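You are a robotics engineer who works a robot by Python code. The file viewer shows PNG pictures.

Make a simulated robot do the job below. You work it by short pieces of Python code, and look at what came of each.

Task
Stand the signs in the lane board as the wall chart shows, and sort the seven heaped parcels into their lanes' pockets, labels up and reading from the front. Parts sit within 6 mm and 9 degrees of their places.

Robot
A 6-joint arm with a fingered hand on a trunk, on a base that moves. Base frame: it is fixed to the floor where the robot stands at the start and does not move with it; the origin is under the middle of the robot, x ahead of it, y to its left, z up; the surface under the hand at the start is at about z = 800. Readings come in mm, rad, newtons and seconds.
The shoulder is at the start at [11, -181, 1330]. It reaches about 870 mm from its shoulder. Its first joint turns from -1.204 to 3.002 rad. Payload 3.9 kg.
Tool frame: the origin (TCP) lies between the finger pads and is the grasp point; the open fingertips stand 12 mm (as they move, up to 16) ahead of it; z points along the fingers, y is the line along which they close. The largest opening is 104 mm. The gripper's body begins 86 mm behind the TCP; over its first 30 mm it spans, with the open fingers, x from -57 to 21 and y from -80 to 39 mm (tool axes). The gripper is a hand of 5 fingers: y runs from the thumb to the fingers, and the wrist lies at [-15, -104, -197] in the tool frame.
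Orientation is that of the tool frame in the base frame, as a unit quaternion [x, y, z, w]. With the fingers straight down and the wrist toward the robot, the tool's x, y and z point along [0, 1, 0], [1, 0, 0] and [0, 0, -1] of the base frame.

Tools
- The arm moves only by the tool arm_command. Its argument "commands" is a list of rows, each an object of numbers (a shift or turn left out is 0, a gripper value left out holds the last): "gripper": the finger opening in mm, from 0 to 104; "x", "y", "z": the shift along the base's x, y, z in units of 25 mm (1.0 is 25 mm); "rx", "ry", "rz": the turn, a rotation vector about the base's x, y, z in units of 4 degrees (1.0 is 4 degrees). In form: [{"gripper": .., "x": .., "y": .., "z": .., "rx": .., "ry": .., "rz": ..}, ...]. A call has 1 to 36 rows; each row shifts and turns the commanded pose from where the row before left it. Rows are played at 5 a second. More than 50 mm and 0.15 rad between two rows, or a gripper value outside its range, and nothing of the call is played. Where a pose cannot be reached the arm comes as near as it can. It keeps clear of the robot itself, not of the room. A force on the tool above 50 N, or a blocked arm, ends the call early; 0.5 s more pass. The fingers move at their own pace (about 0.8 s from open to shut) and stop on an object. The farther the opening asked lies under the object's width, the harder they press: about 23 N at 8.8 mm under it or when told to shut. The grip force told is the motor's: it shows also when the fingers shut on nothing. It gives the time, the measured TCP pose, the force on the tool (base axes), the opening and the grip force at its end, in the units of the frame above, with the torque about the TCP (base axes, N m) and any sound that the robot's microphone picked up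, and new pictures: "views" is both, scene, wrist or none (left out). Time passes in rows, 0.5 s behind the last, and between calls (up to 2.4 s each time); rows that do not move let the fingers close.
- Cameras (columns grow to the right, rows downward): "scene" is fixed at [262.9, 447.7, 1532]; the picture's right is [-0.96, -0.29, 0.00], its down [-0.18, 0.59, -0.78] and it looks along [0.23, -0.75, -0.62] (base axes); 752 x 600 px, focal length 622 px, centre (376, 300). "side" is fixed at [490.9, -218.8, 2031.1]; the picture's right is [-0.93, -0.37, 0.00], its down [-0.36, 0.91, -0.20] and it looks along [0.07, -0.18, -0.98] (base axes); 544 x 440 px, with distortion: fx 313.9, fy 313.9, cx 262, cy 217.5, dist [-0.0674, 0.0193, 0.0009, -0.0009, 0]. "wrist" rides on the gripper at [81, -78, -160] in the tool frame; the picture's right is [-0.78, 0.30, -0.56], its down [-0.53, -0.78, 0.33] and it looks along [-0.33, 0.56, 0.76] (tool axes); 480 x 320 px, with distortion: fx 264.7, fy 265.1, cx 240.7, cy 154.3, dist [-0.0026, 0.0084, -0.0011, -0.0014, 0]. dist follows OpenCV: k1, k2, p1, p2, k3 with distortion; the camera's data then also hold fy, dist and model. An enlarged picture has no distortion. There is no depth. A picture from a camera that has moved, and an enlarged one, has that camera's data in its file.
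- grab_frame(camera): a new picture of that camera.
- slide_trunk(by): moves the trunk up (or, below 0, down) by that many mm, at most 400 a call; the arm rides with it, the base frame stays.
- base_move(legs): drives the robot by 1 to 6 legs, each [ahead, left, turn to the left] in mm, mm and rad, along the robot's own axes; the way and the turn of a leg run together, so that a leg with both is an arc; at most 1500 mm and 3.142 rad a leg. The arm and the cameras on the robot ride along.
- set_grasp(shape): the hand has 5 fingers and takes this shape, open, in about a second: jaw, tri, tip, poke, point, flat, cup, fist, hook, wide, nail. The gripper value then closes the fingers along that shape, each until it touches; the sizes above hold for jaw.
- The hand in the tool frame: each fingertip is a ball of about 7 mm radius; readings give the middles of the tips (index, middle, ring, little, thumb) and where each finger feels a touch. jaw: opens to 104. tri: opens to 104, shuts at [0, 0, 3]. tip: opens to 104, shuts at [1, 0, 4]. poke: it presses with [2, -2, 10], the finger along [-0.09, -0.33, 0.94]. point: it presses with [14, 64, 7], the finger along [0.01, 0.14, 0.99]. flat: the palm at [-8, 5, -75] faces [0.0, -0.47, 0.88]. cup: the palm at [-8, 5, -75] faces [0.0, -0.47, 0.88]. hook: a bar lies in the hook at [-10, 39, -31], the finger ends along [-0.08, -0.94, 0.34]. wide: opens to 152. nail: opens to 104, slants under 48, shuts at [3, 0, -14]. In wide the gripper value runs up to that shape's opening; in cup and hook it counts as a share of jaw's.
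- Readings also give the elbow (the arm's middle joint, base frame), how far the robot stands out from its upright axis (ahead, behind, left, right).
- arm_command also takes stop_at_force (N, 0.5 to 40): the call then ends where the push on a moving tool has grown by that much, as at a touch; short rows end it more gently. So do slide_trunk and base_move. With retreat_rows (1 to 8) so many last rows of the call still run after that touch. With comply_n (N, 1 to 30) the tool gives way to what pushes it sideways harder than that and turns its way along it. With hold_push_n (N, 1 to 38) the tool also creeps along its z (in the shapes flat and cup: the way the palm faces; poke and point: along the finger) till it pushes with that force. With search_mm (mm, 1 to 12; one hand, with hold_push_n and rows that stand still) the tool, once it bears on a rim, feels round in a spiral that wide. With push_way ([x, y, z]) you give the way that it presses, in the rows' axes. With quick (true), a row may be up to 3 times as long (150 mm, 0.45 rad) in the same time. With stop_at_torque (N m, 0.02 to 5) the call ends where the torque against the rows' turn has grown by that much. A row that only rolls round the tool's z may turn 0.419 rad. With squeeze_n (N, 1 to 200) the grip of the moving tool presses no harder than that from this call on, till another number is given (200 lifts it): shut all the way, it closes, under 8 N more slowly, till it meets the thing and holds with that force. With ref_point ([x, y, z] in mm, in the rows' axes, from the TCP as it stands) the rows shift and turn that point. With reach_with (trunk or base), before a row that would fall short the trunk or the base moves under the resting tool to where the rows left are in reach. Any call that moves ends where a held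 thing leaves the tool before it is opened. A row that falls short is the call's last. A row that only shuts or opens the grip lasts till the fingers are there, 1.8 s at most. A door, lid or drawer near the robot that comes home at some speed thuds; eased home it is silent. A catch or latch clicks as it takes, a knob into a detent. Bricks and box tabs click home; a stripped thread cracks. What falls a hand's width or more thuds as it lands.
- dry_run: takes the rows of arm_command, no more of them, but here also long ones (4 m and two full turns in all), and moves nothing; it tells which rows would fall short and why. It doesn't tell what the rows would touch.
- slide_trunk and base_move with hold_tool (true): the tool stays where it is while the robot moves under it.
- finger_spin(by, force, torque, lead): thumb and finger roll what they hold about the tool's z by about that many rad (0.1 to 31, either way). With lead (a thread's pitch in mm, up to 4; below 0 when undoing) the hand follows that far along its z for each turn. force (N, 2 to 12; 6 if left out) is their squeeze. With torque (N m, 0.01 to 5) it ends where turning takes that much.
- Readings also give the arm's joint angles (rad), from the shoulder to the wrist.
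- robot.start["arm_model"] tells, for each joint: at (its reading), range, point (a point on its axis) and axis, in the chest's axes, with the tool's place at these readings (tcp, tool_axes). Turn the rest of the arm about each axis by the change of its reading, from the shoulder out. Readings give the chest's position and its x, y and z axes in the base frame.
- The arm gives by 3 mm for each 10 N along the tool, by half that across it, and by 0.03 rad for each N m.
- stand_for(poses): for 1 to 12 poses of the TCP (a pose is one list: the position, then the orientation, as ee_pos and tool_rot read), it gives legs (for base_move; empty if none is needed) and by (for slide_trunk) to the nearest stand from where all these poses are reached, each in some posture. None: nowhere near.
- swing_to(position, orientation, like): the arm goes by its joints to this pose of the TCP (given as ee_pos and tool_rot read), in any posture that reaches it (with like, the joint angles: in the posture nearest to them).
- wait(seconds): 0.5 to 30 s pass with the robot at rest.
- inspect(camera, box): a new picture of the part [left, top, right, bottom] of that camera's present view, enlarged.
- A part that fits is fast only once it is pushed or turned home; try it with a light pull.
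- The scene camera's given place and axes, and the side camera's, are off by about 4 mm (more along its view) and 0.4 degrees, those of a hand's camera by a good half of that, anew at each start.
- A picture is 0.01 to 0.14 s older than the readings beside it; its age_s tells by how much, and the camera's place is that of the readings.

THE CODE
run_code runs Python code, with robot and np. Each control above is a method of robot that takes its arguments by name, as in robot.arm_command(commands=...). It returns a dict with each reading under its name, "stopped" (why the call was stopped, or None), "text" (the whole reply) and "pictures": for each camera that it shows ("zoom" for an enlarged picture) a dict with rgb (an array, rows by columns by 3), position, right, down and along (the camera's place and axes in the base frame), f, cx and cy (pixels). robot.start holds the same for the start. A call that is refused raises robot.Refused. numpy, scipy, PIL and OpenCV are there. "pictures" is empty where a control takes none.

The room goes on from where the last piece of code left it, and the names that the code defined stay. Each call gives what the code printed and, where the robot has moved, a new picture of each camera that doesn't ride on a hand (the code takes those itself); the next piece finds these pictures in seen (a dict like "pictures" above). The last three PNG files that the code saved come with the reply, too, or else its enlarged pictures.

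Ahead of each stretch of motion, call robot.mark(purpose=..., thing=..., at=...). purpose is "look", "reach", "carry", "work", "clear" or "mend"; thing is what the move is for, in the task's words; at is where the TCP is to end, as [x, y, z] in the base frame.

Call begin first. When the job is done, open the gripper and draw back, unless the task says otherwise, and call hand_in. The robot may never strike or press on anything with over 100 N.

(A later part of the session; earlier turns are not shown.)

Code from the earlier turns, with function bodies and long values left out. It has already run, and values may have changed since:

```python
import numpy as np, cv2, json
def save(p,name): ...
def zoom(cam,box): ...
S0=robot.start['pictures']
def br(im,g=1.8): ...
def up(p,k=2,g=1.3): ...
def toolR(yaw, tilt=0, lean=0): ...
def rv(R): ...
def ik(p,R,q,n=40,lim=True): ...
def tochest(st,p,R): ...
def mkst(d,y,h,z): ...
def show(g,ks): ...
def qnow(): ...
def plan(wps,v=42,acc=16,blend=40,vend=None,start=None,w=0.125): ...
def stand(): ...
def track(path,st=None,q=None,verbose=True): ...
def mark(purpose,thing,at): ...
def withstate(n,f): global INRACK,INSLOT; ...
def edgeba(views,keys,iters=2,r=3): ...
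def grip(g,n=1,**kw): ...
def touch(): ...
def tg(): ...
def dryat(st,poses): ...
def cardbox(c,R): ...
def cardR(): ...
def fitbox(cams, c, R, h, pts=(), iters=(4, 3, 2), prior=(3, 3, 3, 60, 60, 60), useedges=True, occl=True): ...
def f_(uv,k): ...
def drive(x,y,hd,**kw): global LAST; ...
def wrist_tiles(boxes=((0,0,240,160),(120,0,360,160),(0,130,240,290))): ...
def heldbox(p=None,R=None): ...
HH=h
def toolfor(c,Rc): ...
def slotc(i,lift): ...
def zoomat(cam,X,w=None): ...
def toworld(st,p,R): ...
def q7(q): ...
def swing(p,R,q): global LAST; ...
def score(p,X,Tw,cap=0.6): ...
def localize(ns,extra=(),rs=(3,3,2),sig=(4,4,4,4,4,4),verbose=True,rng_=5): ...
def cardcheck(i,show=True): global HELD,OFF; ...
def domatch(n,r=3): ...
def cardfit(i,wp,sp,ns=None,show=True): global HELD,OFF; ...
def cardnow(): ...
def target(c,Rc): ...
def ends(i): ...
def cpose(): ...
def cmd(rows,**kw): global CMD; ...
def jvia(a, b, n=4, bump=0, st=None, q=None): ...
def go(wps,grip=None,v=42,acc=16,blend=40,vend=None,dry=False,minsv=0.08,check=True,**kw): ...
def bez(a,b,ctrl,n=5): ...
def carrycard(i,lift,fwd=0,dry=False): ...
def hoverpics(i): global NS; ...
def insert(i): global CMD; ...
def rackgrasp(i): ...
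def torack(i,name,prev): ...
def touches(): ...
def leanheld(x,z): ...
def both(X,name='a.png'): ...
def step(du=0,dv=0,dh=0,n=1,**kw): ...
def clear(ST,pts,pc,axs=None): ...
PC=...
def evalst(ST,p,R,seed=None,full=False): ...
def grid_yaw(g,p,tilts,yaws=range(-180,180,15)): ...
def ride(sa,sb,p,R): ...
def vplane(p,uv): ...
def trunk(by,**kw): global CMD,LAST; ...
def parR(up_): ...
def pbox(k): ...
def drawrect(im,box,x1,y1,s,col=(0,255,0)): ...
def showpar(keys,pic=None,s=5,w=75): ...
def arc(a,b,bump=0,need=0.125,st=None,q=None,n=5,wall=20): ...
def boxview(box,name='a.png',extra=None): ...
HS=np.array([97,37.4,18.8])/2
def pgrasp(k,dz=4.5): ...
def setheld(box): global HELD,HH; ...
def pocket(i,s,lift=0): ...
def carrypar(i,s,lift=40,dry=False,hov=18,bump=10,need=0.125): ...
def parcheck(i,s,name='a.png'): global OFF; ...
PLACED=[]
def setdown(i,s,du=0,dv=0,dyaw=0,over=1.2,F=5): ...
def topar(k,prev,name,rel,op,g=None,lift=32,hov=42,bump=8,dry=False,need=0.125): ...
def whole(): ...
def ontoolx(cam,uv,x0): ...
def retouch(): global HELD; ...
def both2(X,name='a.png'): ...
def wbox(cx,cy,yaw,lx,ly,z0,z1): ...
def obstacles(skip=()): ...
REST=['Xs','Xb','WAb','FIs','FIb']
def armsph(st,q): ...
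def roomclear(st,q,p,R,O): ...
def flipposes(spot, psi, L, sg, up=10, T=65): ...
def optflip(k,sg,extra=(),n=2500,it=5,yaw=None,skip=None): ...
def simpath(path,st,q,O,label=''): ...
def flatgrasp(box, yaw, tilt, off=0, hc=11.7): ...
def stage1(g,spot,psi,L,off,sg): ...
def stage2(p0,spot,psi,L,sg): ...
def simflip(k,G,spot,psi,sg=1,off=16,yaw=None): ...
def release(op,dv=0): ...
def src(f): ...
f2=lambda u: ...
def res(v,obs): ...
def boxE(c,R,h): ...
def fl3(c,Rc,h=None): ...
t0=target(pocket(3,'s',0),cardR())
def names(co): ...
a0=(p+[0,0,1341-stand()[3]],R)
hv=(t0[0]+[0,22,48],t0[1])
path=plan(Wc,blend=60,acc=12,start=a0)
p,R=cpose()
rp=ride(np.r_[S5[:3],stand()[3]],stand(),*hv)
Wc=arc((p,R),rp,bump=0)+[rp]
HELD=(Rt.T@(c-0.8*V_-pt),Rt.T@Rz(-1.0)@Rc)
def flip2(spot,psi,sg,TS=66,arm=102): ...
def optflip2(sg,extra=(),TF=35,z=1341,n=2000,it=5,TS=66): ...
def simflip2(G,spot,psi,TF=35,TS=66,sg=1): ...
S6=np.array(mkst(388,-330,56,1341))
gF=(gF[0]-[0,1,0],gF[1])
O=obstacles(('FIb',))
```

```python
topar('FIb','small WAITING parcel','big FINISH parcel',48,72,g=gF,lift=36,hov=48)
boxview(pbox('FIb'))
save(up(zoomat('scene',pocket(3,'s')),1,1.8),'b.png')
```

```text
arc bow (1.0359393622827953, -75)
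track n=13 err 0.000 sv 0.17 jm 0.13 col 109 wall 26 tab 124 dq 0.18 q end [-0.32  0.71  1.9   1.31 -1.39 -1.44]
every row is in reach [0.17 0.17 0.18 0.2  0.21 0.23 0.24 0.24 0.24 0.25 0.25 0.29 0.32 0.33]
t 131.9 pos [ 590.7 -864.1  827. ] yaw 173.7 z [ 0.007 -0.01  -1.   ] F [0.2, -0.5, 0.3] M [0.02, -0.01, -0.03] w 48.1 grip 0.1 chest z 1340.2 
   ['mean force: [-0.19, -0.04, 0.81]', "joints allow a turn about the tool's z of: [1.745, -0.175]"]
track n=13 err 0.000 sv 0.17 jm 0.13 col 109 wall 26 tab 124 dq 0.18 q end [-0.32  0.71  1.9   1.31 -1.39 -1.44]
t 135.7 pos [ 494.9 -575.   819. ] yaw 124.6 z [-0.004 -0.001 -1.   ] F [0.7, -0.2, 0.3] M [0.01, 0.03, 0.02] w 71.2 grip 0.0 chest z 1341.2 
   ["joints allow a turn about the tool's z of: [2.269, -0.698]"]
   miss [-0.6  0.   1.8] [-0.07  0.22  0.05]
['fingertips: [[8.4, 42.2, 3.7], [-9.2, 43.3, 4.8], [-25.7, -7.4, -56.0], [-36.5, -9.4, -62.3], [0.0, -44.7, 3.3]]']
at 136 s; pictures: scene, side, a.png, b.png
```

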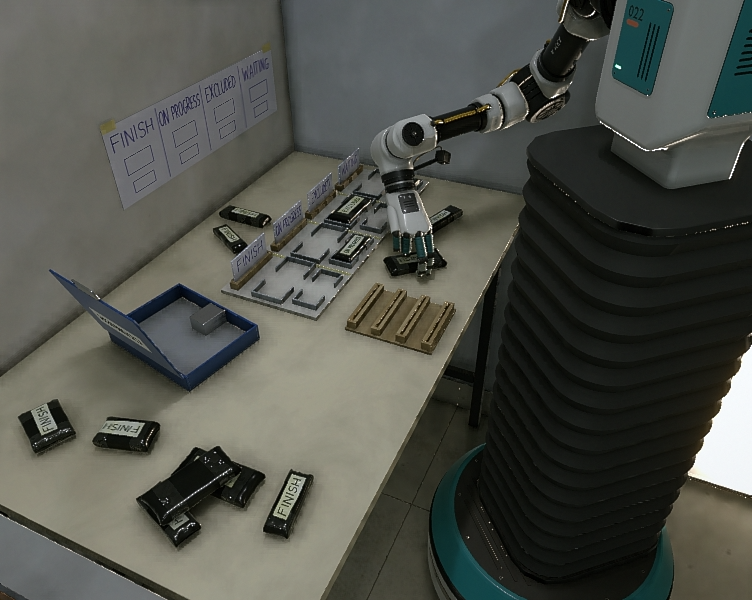

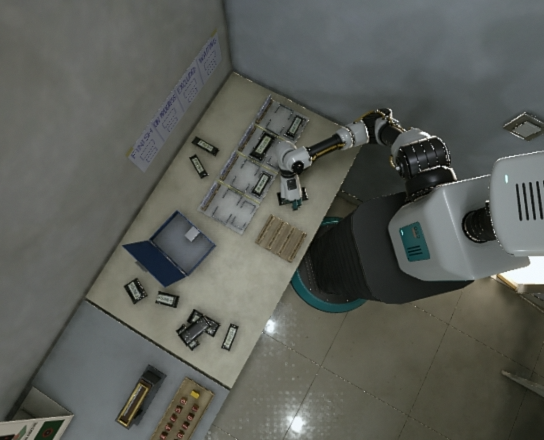

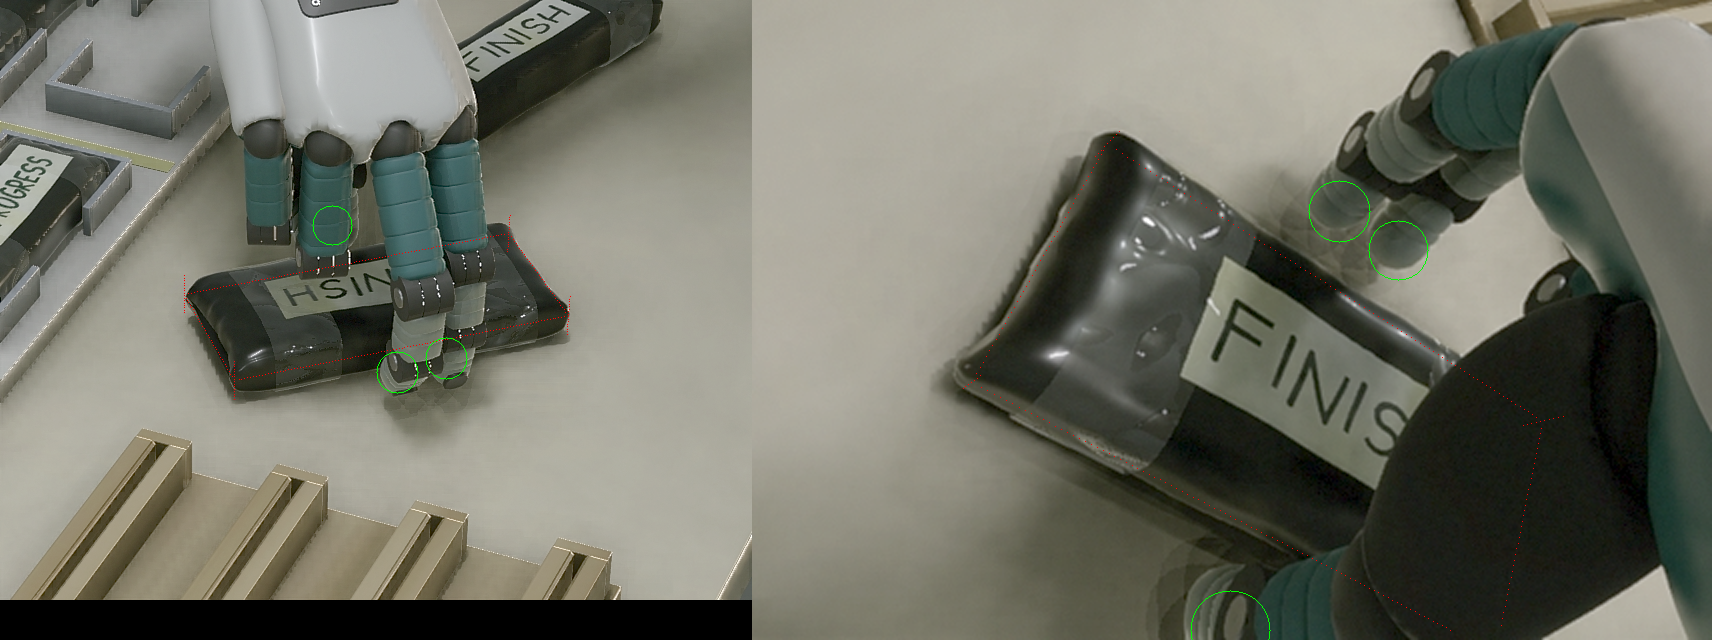

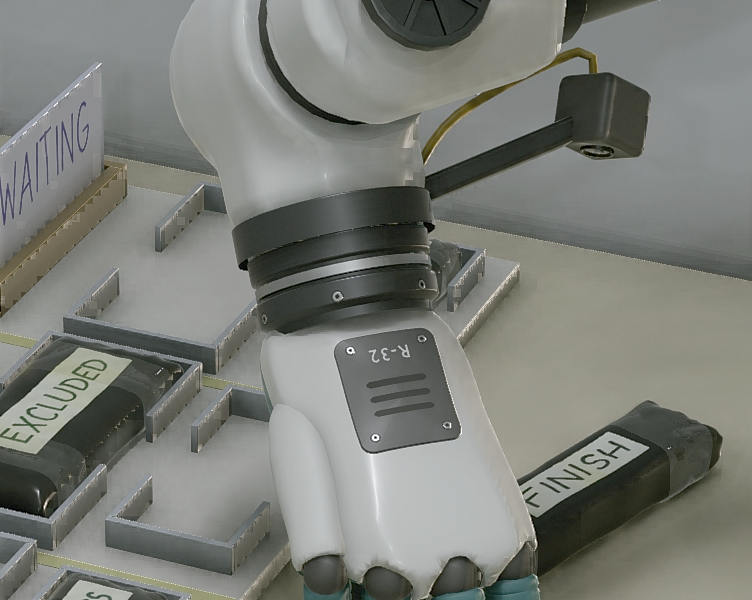

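```python
def zt(X,w=70): 
    a=zoomat('scene',np.array(X,float),w); return cv2.resize(br(a['rgb'],1.8),(500,400),interpolation=cv2.INTER_AREA)
r1=np.hstack([zt((666,90,815),75),zt((610,7,815),75),zt((520,18,815),85)])
r2=np.hstack([zt(pocket(2,'b'),55),zt(pocket(1,'s'),55),zt((495,-574,815),70)])
save(np.vstack([r1,r2]),'a.png')
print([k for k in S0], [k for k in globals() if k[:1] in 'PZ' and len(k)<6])
save(up(S0['scene'],2,1.6),'b.png')
```

```text
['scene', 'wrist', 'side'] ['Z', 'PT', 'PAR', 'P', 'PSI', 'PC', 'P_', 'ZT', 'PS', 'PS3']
at 136 s; pictures: a.png, b.png
```

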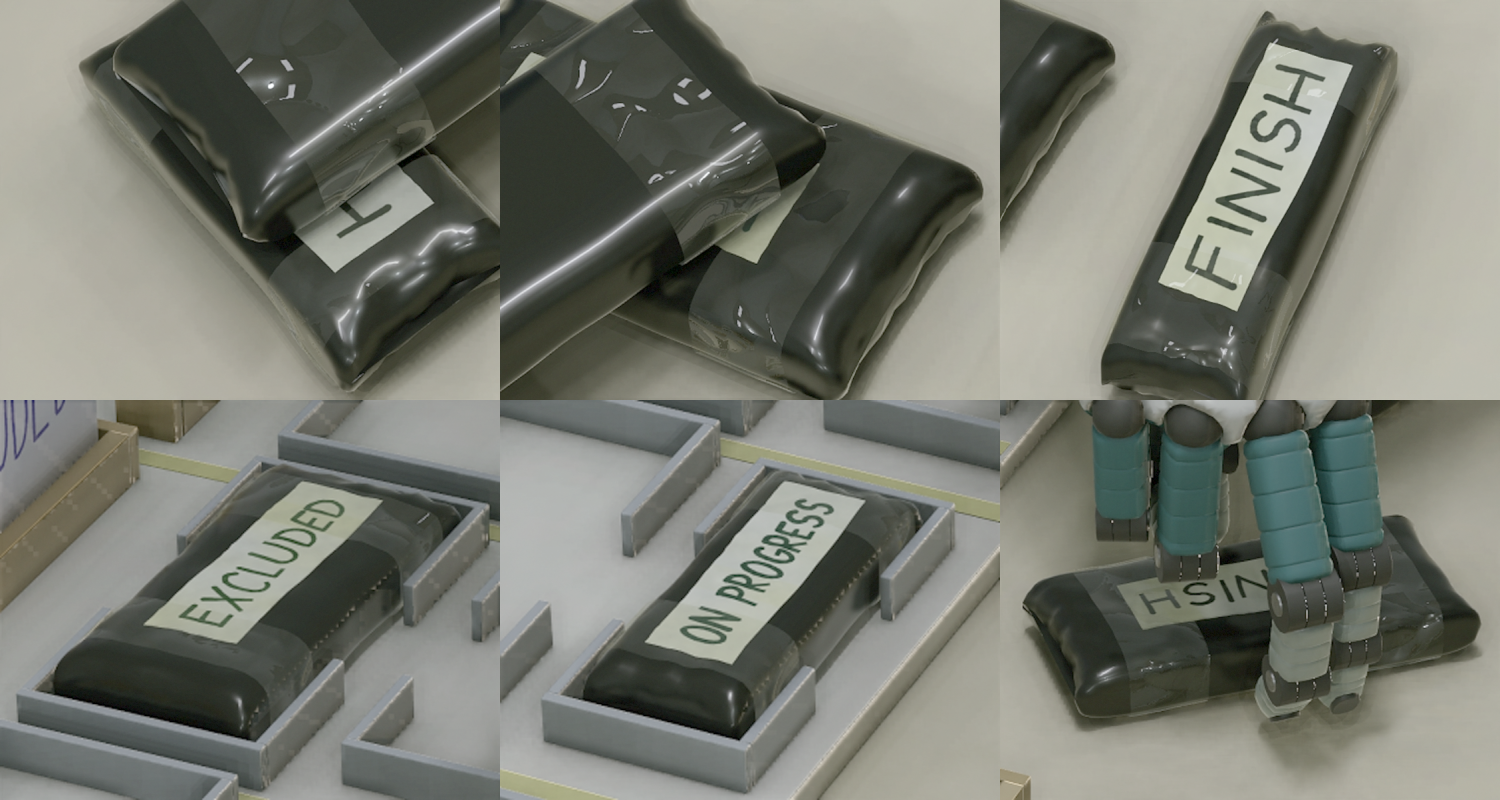

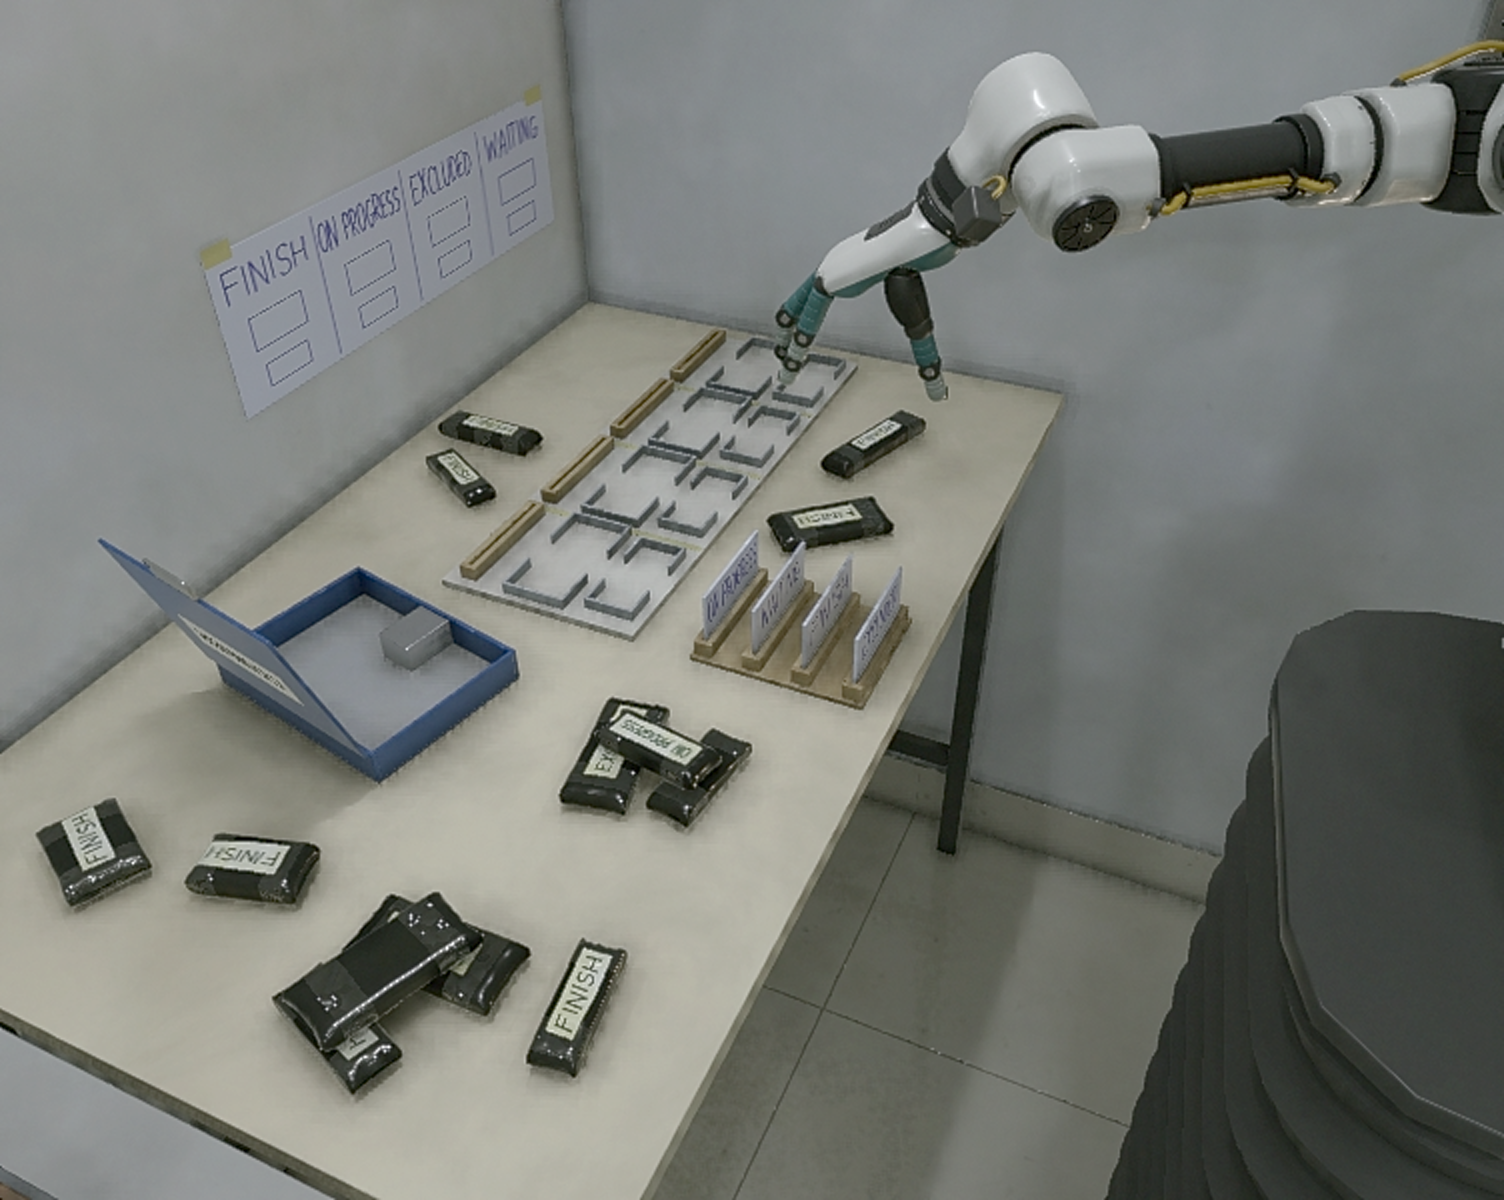

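```python
cmd([dict(gripper=0.,z=-1.2/25)],squeeze_n=15); touch()
OFF=(np.array([-0.5,0.6,-1.]),np.eye(3)); setheld(pbox('FIb')); REST.remove('FIb')
t0=target(pocket(0,'b',0),cardR()); hv=(t0[0]+[-8,0,45],t0[1]); S6[3]=stand()[3]
rp=ride(S6,stand(),*hv); p,R=cpose(); a0=(p+[0,0,42],R); print(rp[0].round(),np.degrees(rv(rp[1]@R.T)))
Wc=[a0]+arc(a0,rp,bump=4)+[rp]; O=obstacles()
path=plan(Wc,blend=[16]+[60]*5,acc=12,start=(p,R)); simpath(path[2:],stand(),qnow(),O,'turn'); print(np.array([x[0] for x in path[::2]]).round())
s0=stand()
for f in (0.25,0.5,0.75): print(ride(s0,s0+(S6-s0)*f,*rp)[0].round())
```

```text
t 136.4 pos [ 495.1 -574.   817.1] yaw 124.6 z [-0.004 -0.001 -1.   ] F [0.3, -0.1, 1.1] M [0.0, 0.03, -0.01] w 56.9 grip 0.0 chest z 1341.2 
   ["joints allow a turn about the tool's z of: [2.269, -0.698]"]
['fingertips: [[7.6, 35.9, 4.1], [-8.5, 35.0, 3.5], [-25.7, -7.4, -56.0], [-36.5, -9.4, -62.3], [-0.1, -34.5, 3.0]]']
Traceback (most recent call last):
  File "code110", line 3, in <module>
    OFF=(np.array([-0.5,0.6,-1.]),np.eye(3)); setheld(pbox('FIb')); REST.remove('FIb')
                                              ~~~~~~~^^^^^^^^^^^^^
  File "code66", line 9, in setheld
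    if all(t[j] is not None for j in (0,1,4)): cl[1]=((t[0][1]+t[1][1])/2+t[4][1])/2
       ~~~^^^^^^^^^^^^^^^^^^^^^^^^^^^^^^^^^^^
  File "code66", line 9, in <genexpr>
    if all(t[j] is not None for j in (0,1,4)): cl[1]=((t[0][1]+t[1][1])/2+t[4][1])/2
           ~^^^
TypeError: 'NoneType' object is not subscriptable
at 136 s; pictures: scene, side
```

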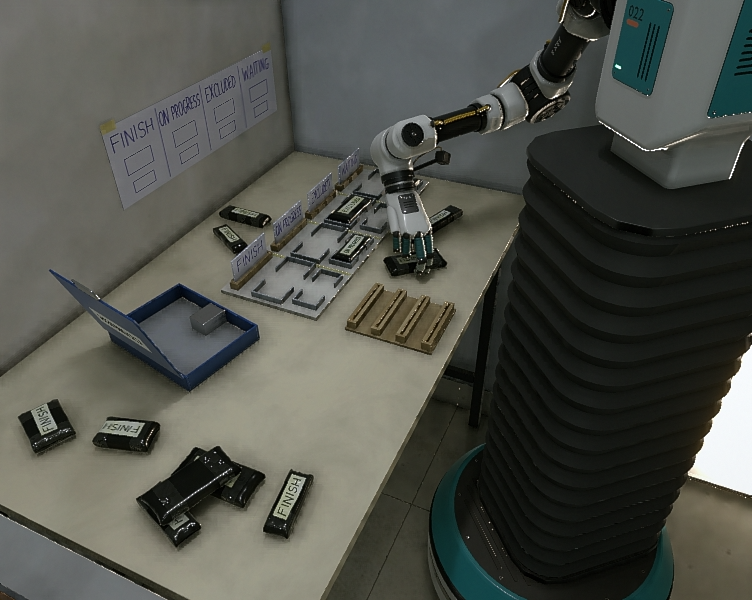

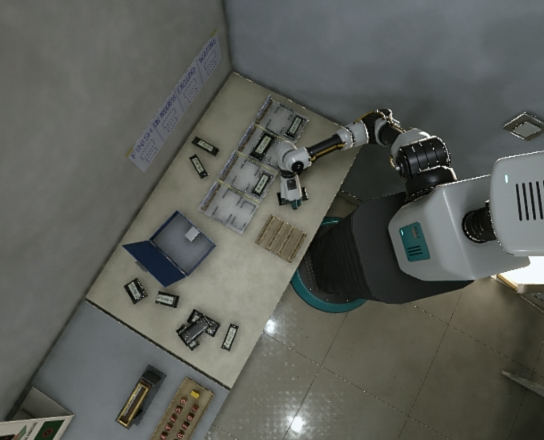

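```python
grip(0); touch()
setheld(pbox('FIb')); REST.remove('FIb')
t0=target(pocket(0,'b',0),cardR()); hv=(t0[0]+[-8,0,45],t0[1]); S6[3]=stand()[3]
rp=ride(S6,stand(),*hv); p,R=cpose(); a0=(p+[0,0,42],R); print(rp[0].round(),np.degrees(rv(rp[1]@R.T)))
Wc=[a0]+arc(a0,rp,bump=4)+[rp]; O=obstacles()
path=plan(Wc,blend=[16]+[60]*5,acc=12,start=(p,R)); simpath(path[2:],stand(),qnow(),O,'turn'); print(np.array([x[0] for x in path[::2]]).round())
s0=stand()
for f in (0.25,0.5,0.75): print(ride(s0,s0+(S6-s0)*f,*rp)[0].round())
```

```text
t 137.3 pos [ 495.1 -574.2  817. ] yaw 124.6 z [-0.004 -0.001 -1.   ] F [1.0, 0.6, -0.3] M [0.05, -0.01, -0.02] w 47.9 grip 15.1 chest z 1341.2 
   ['mean force: [-0.05, 0.07, 0.12]', 'touch: [[8.6, 25.3, 4.6], [-8.0, 26.4, 3.7], -, -, [0.7, -27.3, 3.2]]', "joints allow a turn about the tool's z of: [2.269, -0.698]"]
['fingertips: [[8.6, 31.0, 3.6], [-8.8, 31.4, 4.0], [-25.4, -7.1, -59.0], [-36.4, -8.0, -65.8], [0.2, -32.2, 2.4]]', 'touch: [[8.6, 25.3, 4.6], [-8.0, 26.4, 3.7], -, -, [0.7, -27.3, 3.2]]']
held [-0.5 -0.7  4. ]
[ 763. -845.  870.] [   0.2041007     0.22245897 -154.07100411]
arc bow (1.0897700280332496, 200)
turn n 23 err 0.000 sv 0.26 jm 0.51 col 129 wall 28 room -1 signs 0 q [-0.28  0.99  1.37  0.38 -0.88  1.29]
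[[ 496. -575.  816.]
 [ 497. -575.  852.]
 [ 540. -578.  860.]
 [ 584. -584.  862.]
 [ 623. -595.  864.]
 [ 657. -610.  866.]
 [ 687. -631.  867.]
 [ 711. -656.  869.]
 [ 731. -686.  869.]
 [ 745. -721.  870.]
 [ 755. -761.  870.]
 [ 760. -805.  870.]
 [ 762. -839.  870.]]
[ 760. -748.  870.]
[ 752. -647.  870.]
[ 738. -544.  870.]
at 137 s; pictures: scene, side
```

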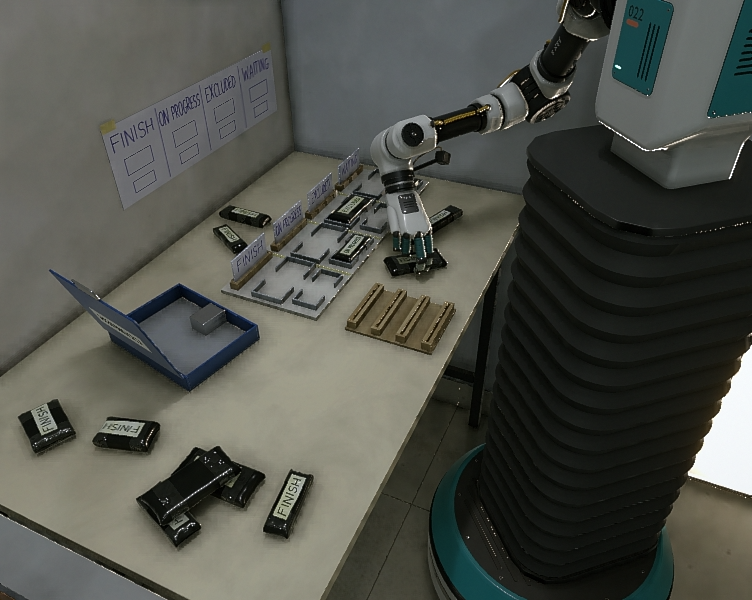

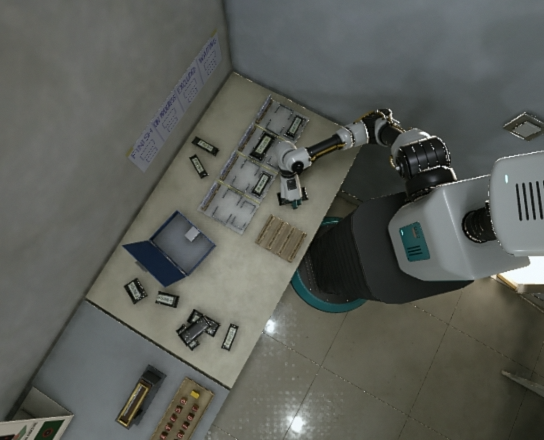

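```python
q=qnow()
for f in np.linspace(0,1,6):
    s=s0+(S6-s0)*f; q,o=track([a0,a0],s,q,False); print(round(f,1),q.round(2),o[-1].round(2))
b=(t0[0]+[0,0,42],t0[1]); Wc=arc(a0,b,bump=8,st=S6,q=q)+[b,(t0[0]+[0,0,18],t0[1])]
path=plan(Wc,blend=[60]*5+[14],acc=12,start=a0); simpath(path,S6,q,O,'carry'); print(np.array([x[0] for x in path[::2]]).round())
```

```text
0.0 [-0.37  0.86  2.02  1.42 -1.32 -1.34] [  0.     0.27   0.49 132.79  31.35 164.34]
0.2 [-0.55  1.17  1.94  1.7  -1.01 -1.46] [  0.     0.19   0.57 178.41  44.66 164.34]
0.4 [-0.81  1.51  1.81  2.23 -0.72 -1.81] [  0.     0.08   0.34 216.79 115.07 164.34]
0.6 [-1.11  1.75  1.53  2.86 -0.74 -2.4 ] [  0.12   0.     0.   227.32 224.19 161.38]
0.8 [-1.15  1.8   1.29  2.86 -0.87 -2.67] [  0.15   0.03   0.   227.47 297.55 186.98]
1.0 [-1.15  1.61  1.14  2.86 -1.03 -2.6 ] [  0.26   0.05   0.   221.64 275.68 174.27]
arc bow (-1, 0)
carry n 22 err 1.018 sv 0.02 jm 0.00 col 220 wall 249 room 9 signs 3 q [-1.15  2.13  1.25  2.86  0.33 -0.24]
[[ 496. -575.  858.]
 [ 506. -569.  860.]
 [ 528. -556.  863.]
 [ 552. -541.  866.]
 [ 577. -527.  868.]
 [ 601. -513.  870.]
 [ 625. -499.  871.]
 [ 649. -484.  871.]
 [ 673. -470.  870.]
 [ 697. -456.  869.]
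 [ 720. -443.  868.]
 [ 725. -440.  843.]]
at 137 s; pictures: none, as the robot has not moved
```

```python
for f in (0.2,0.3,0.4,0.5):
    s=s0+(S6-s0)*f; r_=ride(s0,s,*a0); q=ik(*tochest(s0,*a0),qnow())[0]
    Wc=arc(r_,b,bump=8,st=s,q=q)+[b,(t0[0]+[0,0,18],t0[1]),t0]
    path=plan(Wc,blend=[60]*5+[14,5],acc=12,start=r_); print(f,s.round(),r_[0].round()); simpath(path[:-2],s,q,O,'carry')
```

```text
arc bow (2.0850759201502878, 0)
0.2 [  94. -443.   39. 1341.] [ 475. -518.  858.]
carry n 21 err 0.000 sv 0.26 jm 0.49 col 32 wall 69 room 21 signs 3 q [ 0.22  0.22  1.42 -0.24 -1.19  0.85]
arc bow (2.0259557344461663, 0)
0.3 [  80. -429.   41. 1341.] [ 463. -489.  858.]
carry n 21 err 0.000 sv 0.25 jm 0.49 col 46 wall 87 room 21 signs 2 q [ 0.19  0.32  1.43 -0.17 -1.19  0.88]
arc bow (1.9239292061175437, 0)
0.4 [  66. -415.   43. 1341.] [ 451. -461.  858.]
carry n 22 err 0.000 sv 0.24 jm 0.49 col 61 wall 104 room 20 signs 3 q [ 0.16  0.41  1.42 -0.09 -1.17  0.92]
arc bow (1.790322080675837, 0)
0.5 [  52. -401.   45. 1341.] [ 439. -432.  858.]
carry n 22 err 0.000 sv 0.22 jm 0.49 col 76 wall 122 room 21 signs 3 q [ 0.11  0.5   1.42 -0.01 -1.14  0.97]
at 137 s; pictures: none, as the robot has not moved
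```

```python
Wc=[a0]+arc(a0,b,bump=8)+[b,(t0[0]+[0,0,18],t0[1]),t0]
o=go(Wc,blend=[16]+[60]*5+[14,5],acc=12,vend=9,dry=True); print(o[:,3].round())
```

```text
arc bow (-0.5590185465957092, -50)
track n=24 err 0.000 sv 0.26 jm 0.44 col -13 wall 27 tab 122 dq 0.13 q end [ 0.26  0.04  1.28 -0.42 -1.08  0.85]
every row is in reach [0.34 0.32 0.28 0.26 0.26 0.27 0.27 0.28 0.29 0.3  0.32 0.34 0.35 0.37 0.39 0.42 0.44 0.45 0.47 0.47 0.47 0.47 0.46 0.44 0.43]
[108. 114. 128. 136. 138. 139. 138. 135. 130. 123. 114. 104.  92.  80.  68.  56.  45.  34.  25.  12.  -2.  -9. -12. -13. -13.]
at 137 s; pictures: scene, side
```

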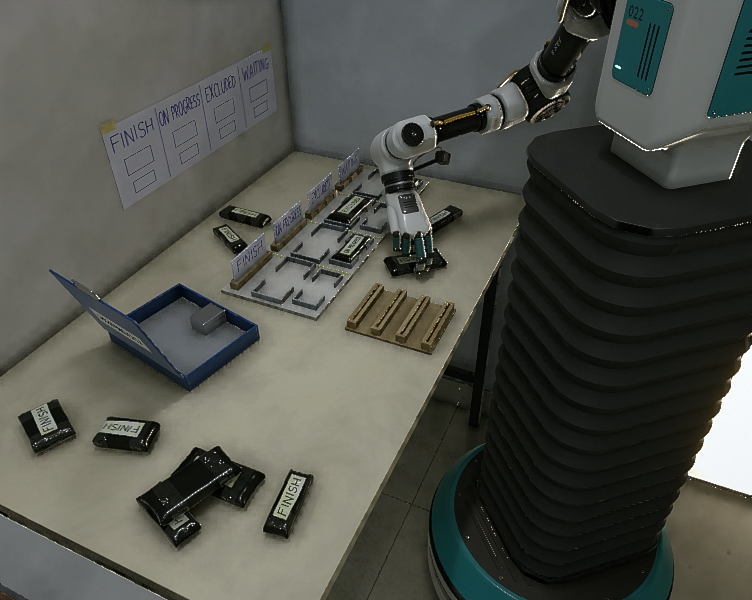

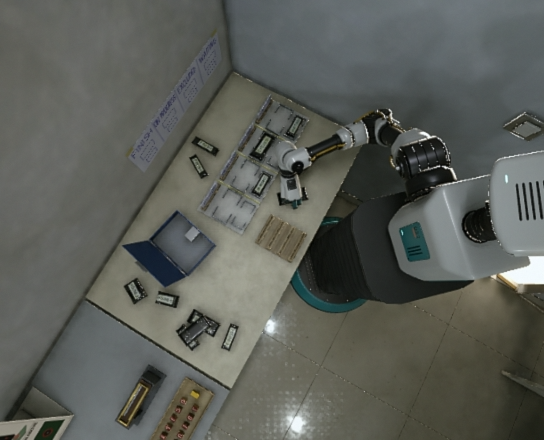

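```python
for dy in (10,20,35,50):
    o=go([a0]+arc(a0,b,bump=8)+[b,(t0[0]+[0,dy,0],t0[1])],blend=[16]+[60]*5+[14],acc=12,vend=9,dry=True); print(dy,o[-1,3])
```

```text
arc bow (-0.5590185465957092, -50)
track n=24 err 0.000 sv 0.26 jm 0.42 col -16 wall 27 tab 122 dq 0.13 q end [ 0.28  0.02  1.26 -0.44 -1.07  0.85]
every row is in reach [0.34 0.32 0.28 0.26 0.26 0.27 0.27 0.28 0.29 0.3  0.32 0.34 0.36 0.37 0.39 0.42 0.44 0.45 0.47 0.47 0.47 0.47 0.45 0.44 0.43]
10 -16.361200378742325
arc bow (-0.5590185465957092, -50)
track n=24 err 0.000 sv 0.26 jm 0.40 col -19 wall 27 tab 122 dq 0.13 q end [ 0.3   0.    1.23 -0.47 -1.07  0.86]
every row is in reach [0.34 0.32 0.28 0.26 0.26 0.27 0.27 0.28 0.29 0.3  0.32 0.34 0.36 0.38 0.4  0.42 0.44 0.46 0.47 0.47 0.47 0.47 0.45 0.43 0.42]
20 -19.47935302752603
arc bow (-0.5590185465957092, -50)
track n=24 err 0.000 sv 0.26 jm 0.38 col -23 wall 27 tab 122 dq 0.13 q end [ 0.33 -0.02  1.2  -0.5  -1.06  0.88]
every row is in reach [0.34 0.32 0.28 0.26 0.26 0.27 0.27 0.28 0.29 0.31 0.32 0.34 0.36 0.38 0.4  0.42 0.44 0.46 0.47 0.47 0.47 0.47 0.44 0.42 0.41]
35 -22.95154014714052
arc bow (-0.5590185465957092, -50)
track n=24 err 0.000 sv 0.26 jm 0.35 col -25 wall 27 tab 122 dq 0.13 q end [ 0.35 -0.05  1.15 -0.53 -1.05  0.9 ]
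every row is in reach [0.34 0.32 0.28 0.26 0.26 0.27 0.27 0.28 0.29 0.31 0.32 0.34 0.36 0.38 0.4  0.42 0.44 0.46 0.47 0.47 0.47 0.46 0.44 0.41 0.4 ]
50 -24.926728340114977
at 137 s; pictures: scene, side
```

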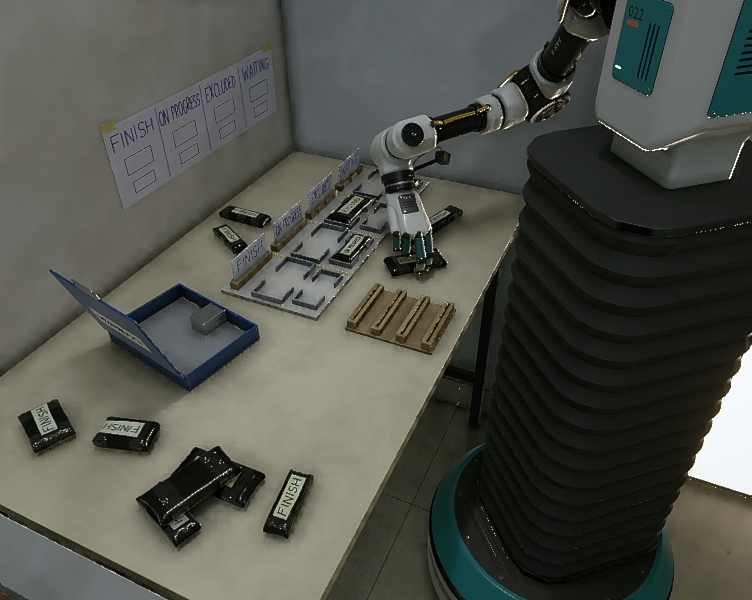

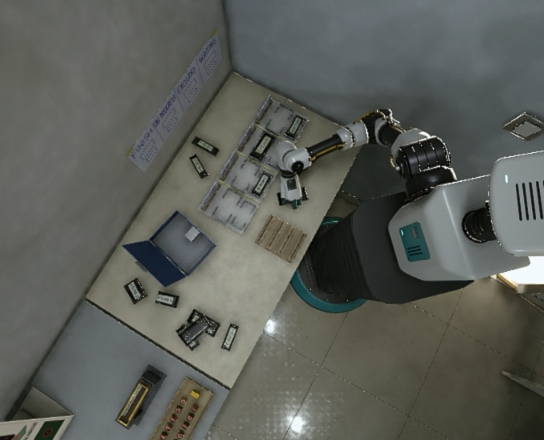

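```python
def parclear(path,O):
    m=(1e9,None)
    G_=np.array([[a_,b_,c_] for a_ in np.linspace(-1,1,7) for b_ in (-1,0,1) for c_ in (-1,1)])*HH
    for i,(p,R) in enumerate(path):
        X=p+OFF[0]+(HELD[0]+G_@HELD[1].T)@R.T
        for k,(c,Rb,h) in O.items():
            d=np.linalg.norm(np.maximum(np.abs((X-c)@Rb)-h,0),axis=1).min()
            if d<m[0]: m=(round(d,1),k,i)
    return m
Wc=[a0]+bez(a0,b,(a0[0]+b[0])/2+[0,0,16],5)+[b,(t0[0]+[0,0,18],t0[1])]; BL=[16]+[60]*5+[14]
path=plan(Wc,blend=BL,acc=12,vend=9,start=cpose()); simpath(path[2:-1],stand(),qnow(),O,'carry'); pc_=parclear(path[3:-2],O); print(pc_)
assert pc_[0]>12
mark('carry','big FINISH parcel',t0[0])
go(Wc,blend=BL,acc=12,vend=9); touch(); retouch(); parcheck(0,'b')
```

```text
carry n 20 err 0.000 sv 0.27 jm 0.44 col -12 wall 31 room 14 signs 3 q [ 0.26  0.04  1.37 -0.4  -1.16  0.8 ]
(19.6, 'board', 2)
track n=23 err 0.000 sv 0.27 jm 0.44 col -12 wall 31 tab 122 dq 0.13 q end [ 0.26  0.04  1.35 -0.41 -1.13  0.82]
t 143.2 pos [ 724.2 -438.4  844. ] yaw -7.5 z [ 0.002  0.004 -1.   ] F [-0.4, -0.5, -0.1] M [0.01, -0.03, 0.01] w 46.1 grip 15.2 chest z 1341.2 
   ['touch: [[7.4, 25.6, 3.9], [-8.8, 26.7, 4.3], -, -, [0.0, -27.9, 2.3]]', "joints allow a turn about the tool's z of: [1.571, -2.269]"]
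   miss [-0.6  1.1  0.9] [ 0.02 -0.07  0.22]
['fingertips: [[7.8, 30.7, 3.5], [-8.9, 30.5, 3.7], [-24.9, -4.3, -66.3], [-36.9, -5.2, -71.0], [-0.2, -33.2, 3.0]]', 'touch: [[7.4, 25.6, 3.9], [-8.8, 26.7, 4.3], -, -, [0.0, -27.9, 2.3]]']
localize w18 n 977 med 0.28 TCP offset [ 0.1 -1.2 -0.9] rot deg [0.12 0.1  0.1 ]
parcel in pocket frame [ 0.7  0.  19. ] [-0.1  0.1  0.3]
at 143 s; pictures: scene, side, a.png, b.png
```

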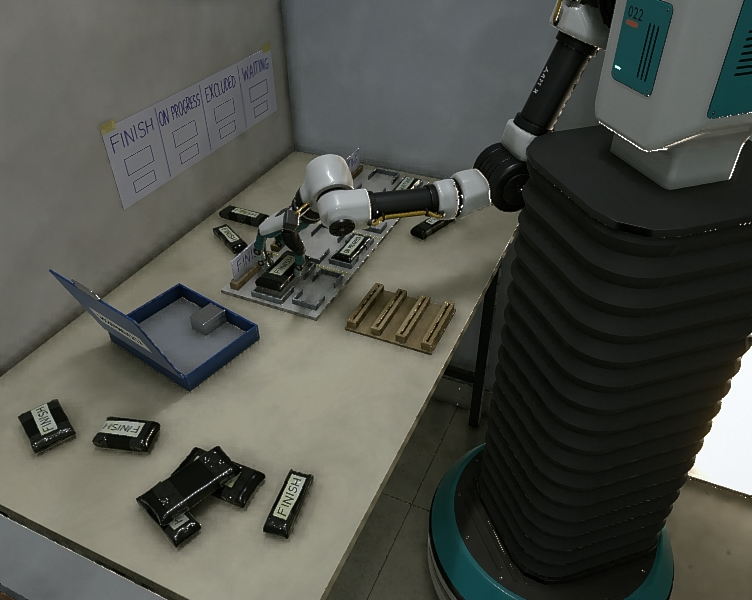

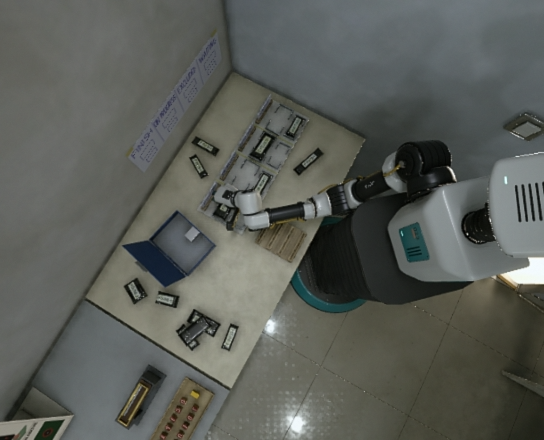

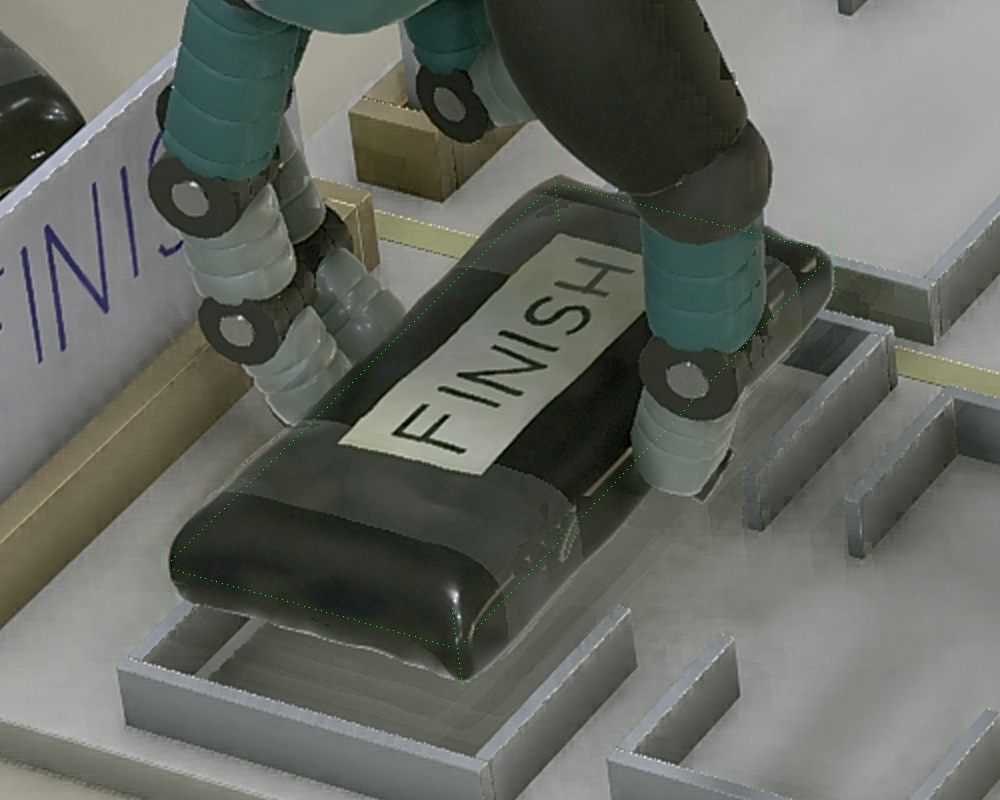

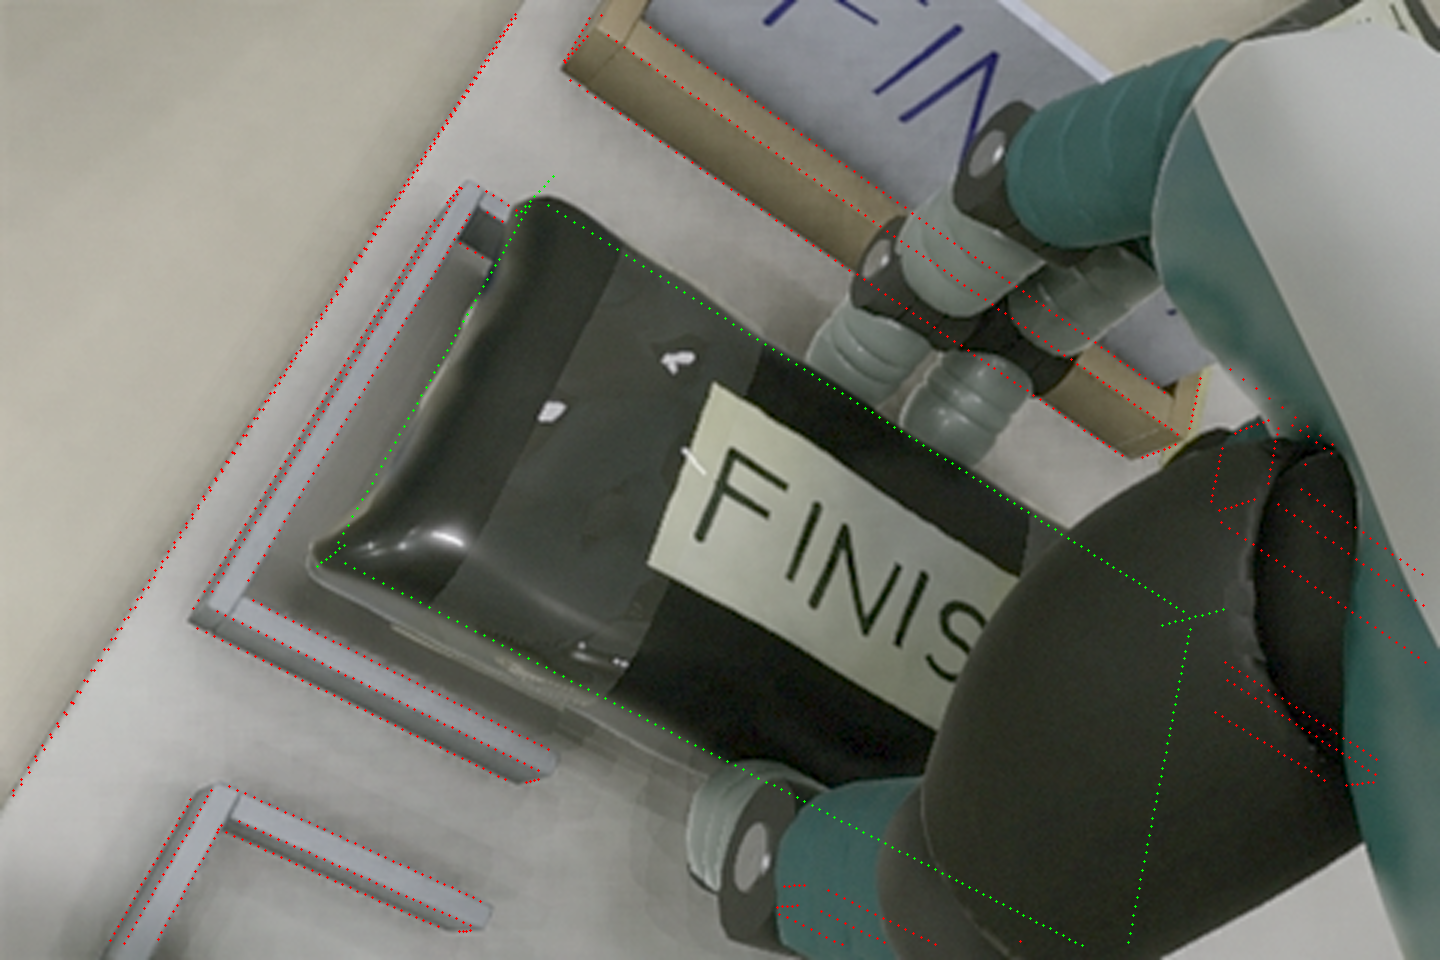

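```python
e=setdown(0,'b',du=0.5); touch()
def seatview(i,s):
    a=zoomat('scene',pocket(i,s)); w=zoom('wrist',[90,100,330,270])
    save(np.hstack([up(a,2,1.8)[280:920,300:1200],up(w,2,1.8)]),'a.png')
seatview(0,'b')
```

```text
t 144.6 pos [ 724.5 -438.6  825.6] yaw -8.1 z [ 0.002  0.004 -1.   ] F [-0.4, -0.4, 3.2] M [-0.01, 0.04, -0.03] w 46.6 grip 15.0 chest z 1341.2 
   ['touch: [[9.0, 25.2, 3.7], [-9.2, 26.6, 4.4], -, -, [1.4, -28.5, 3.9]]', "joints allow a turn about the tool's z of: [1.396, -2.094]"]
   in pocket frame [0.8 0.3 0.6]
['fingertips: [[7.8, 30.7, 3.5], [-8.9, 30.5, 3.7], [-24.9, -4.3, -66.3], [-36.9, -5.2, -71.0], [0.2, -33.0, 3.2]]', 'touch: [[9.0, 25.2, 3.7], [-9.2, 26.6, 4.4], -, -, [1.4, -28.5, 3.9]]']
at 145 s; pictures: scene, side, a.png
```

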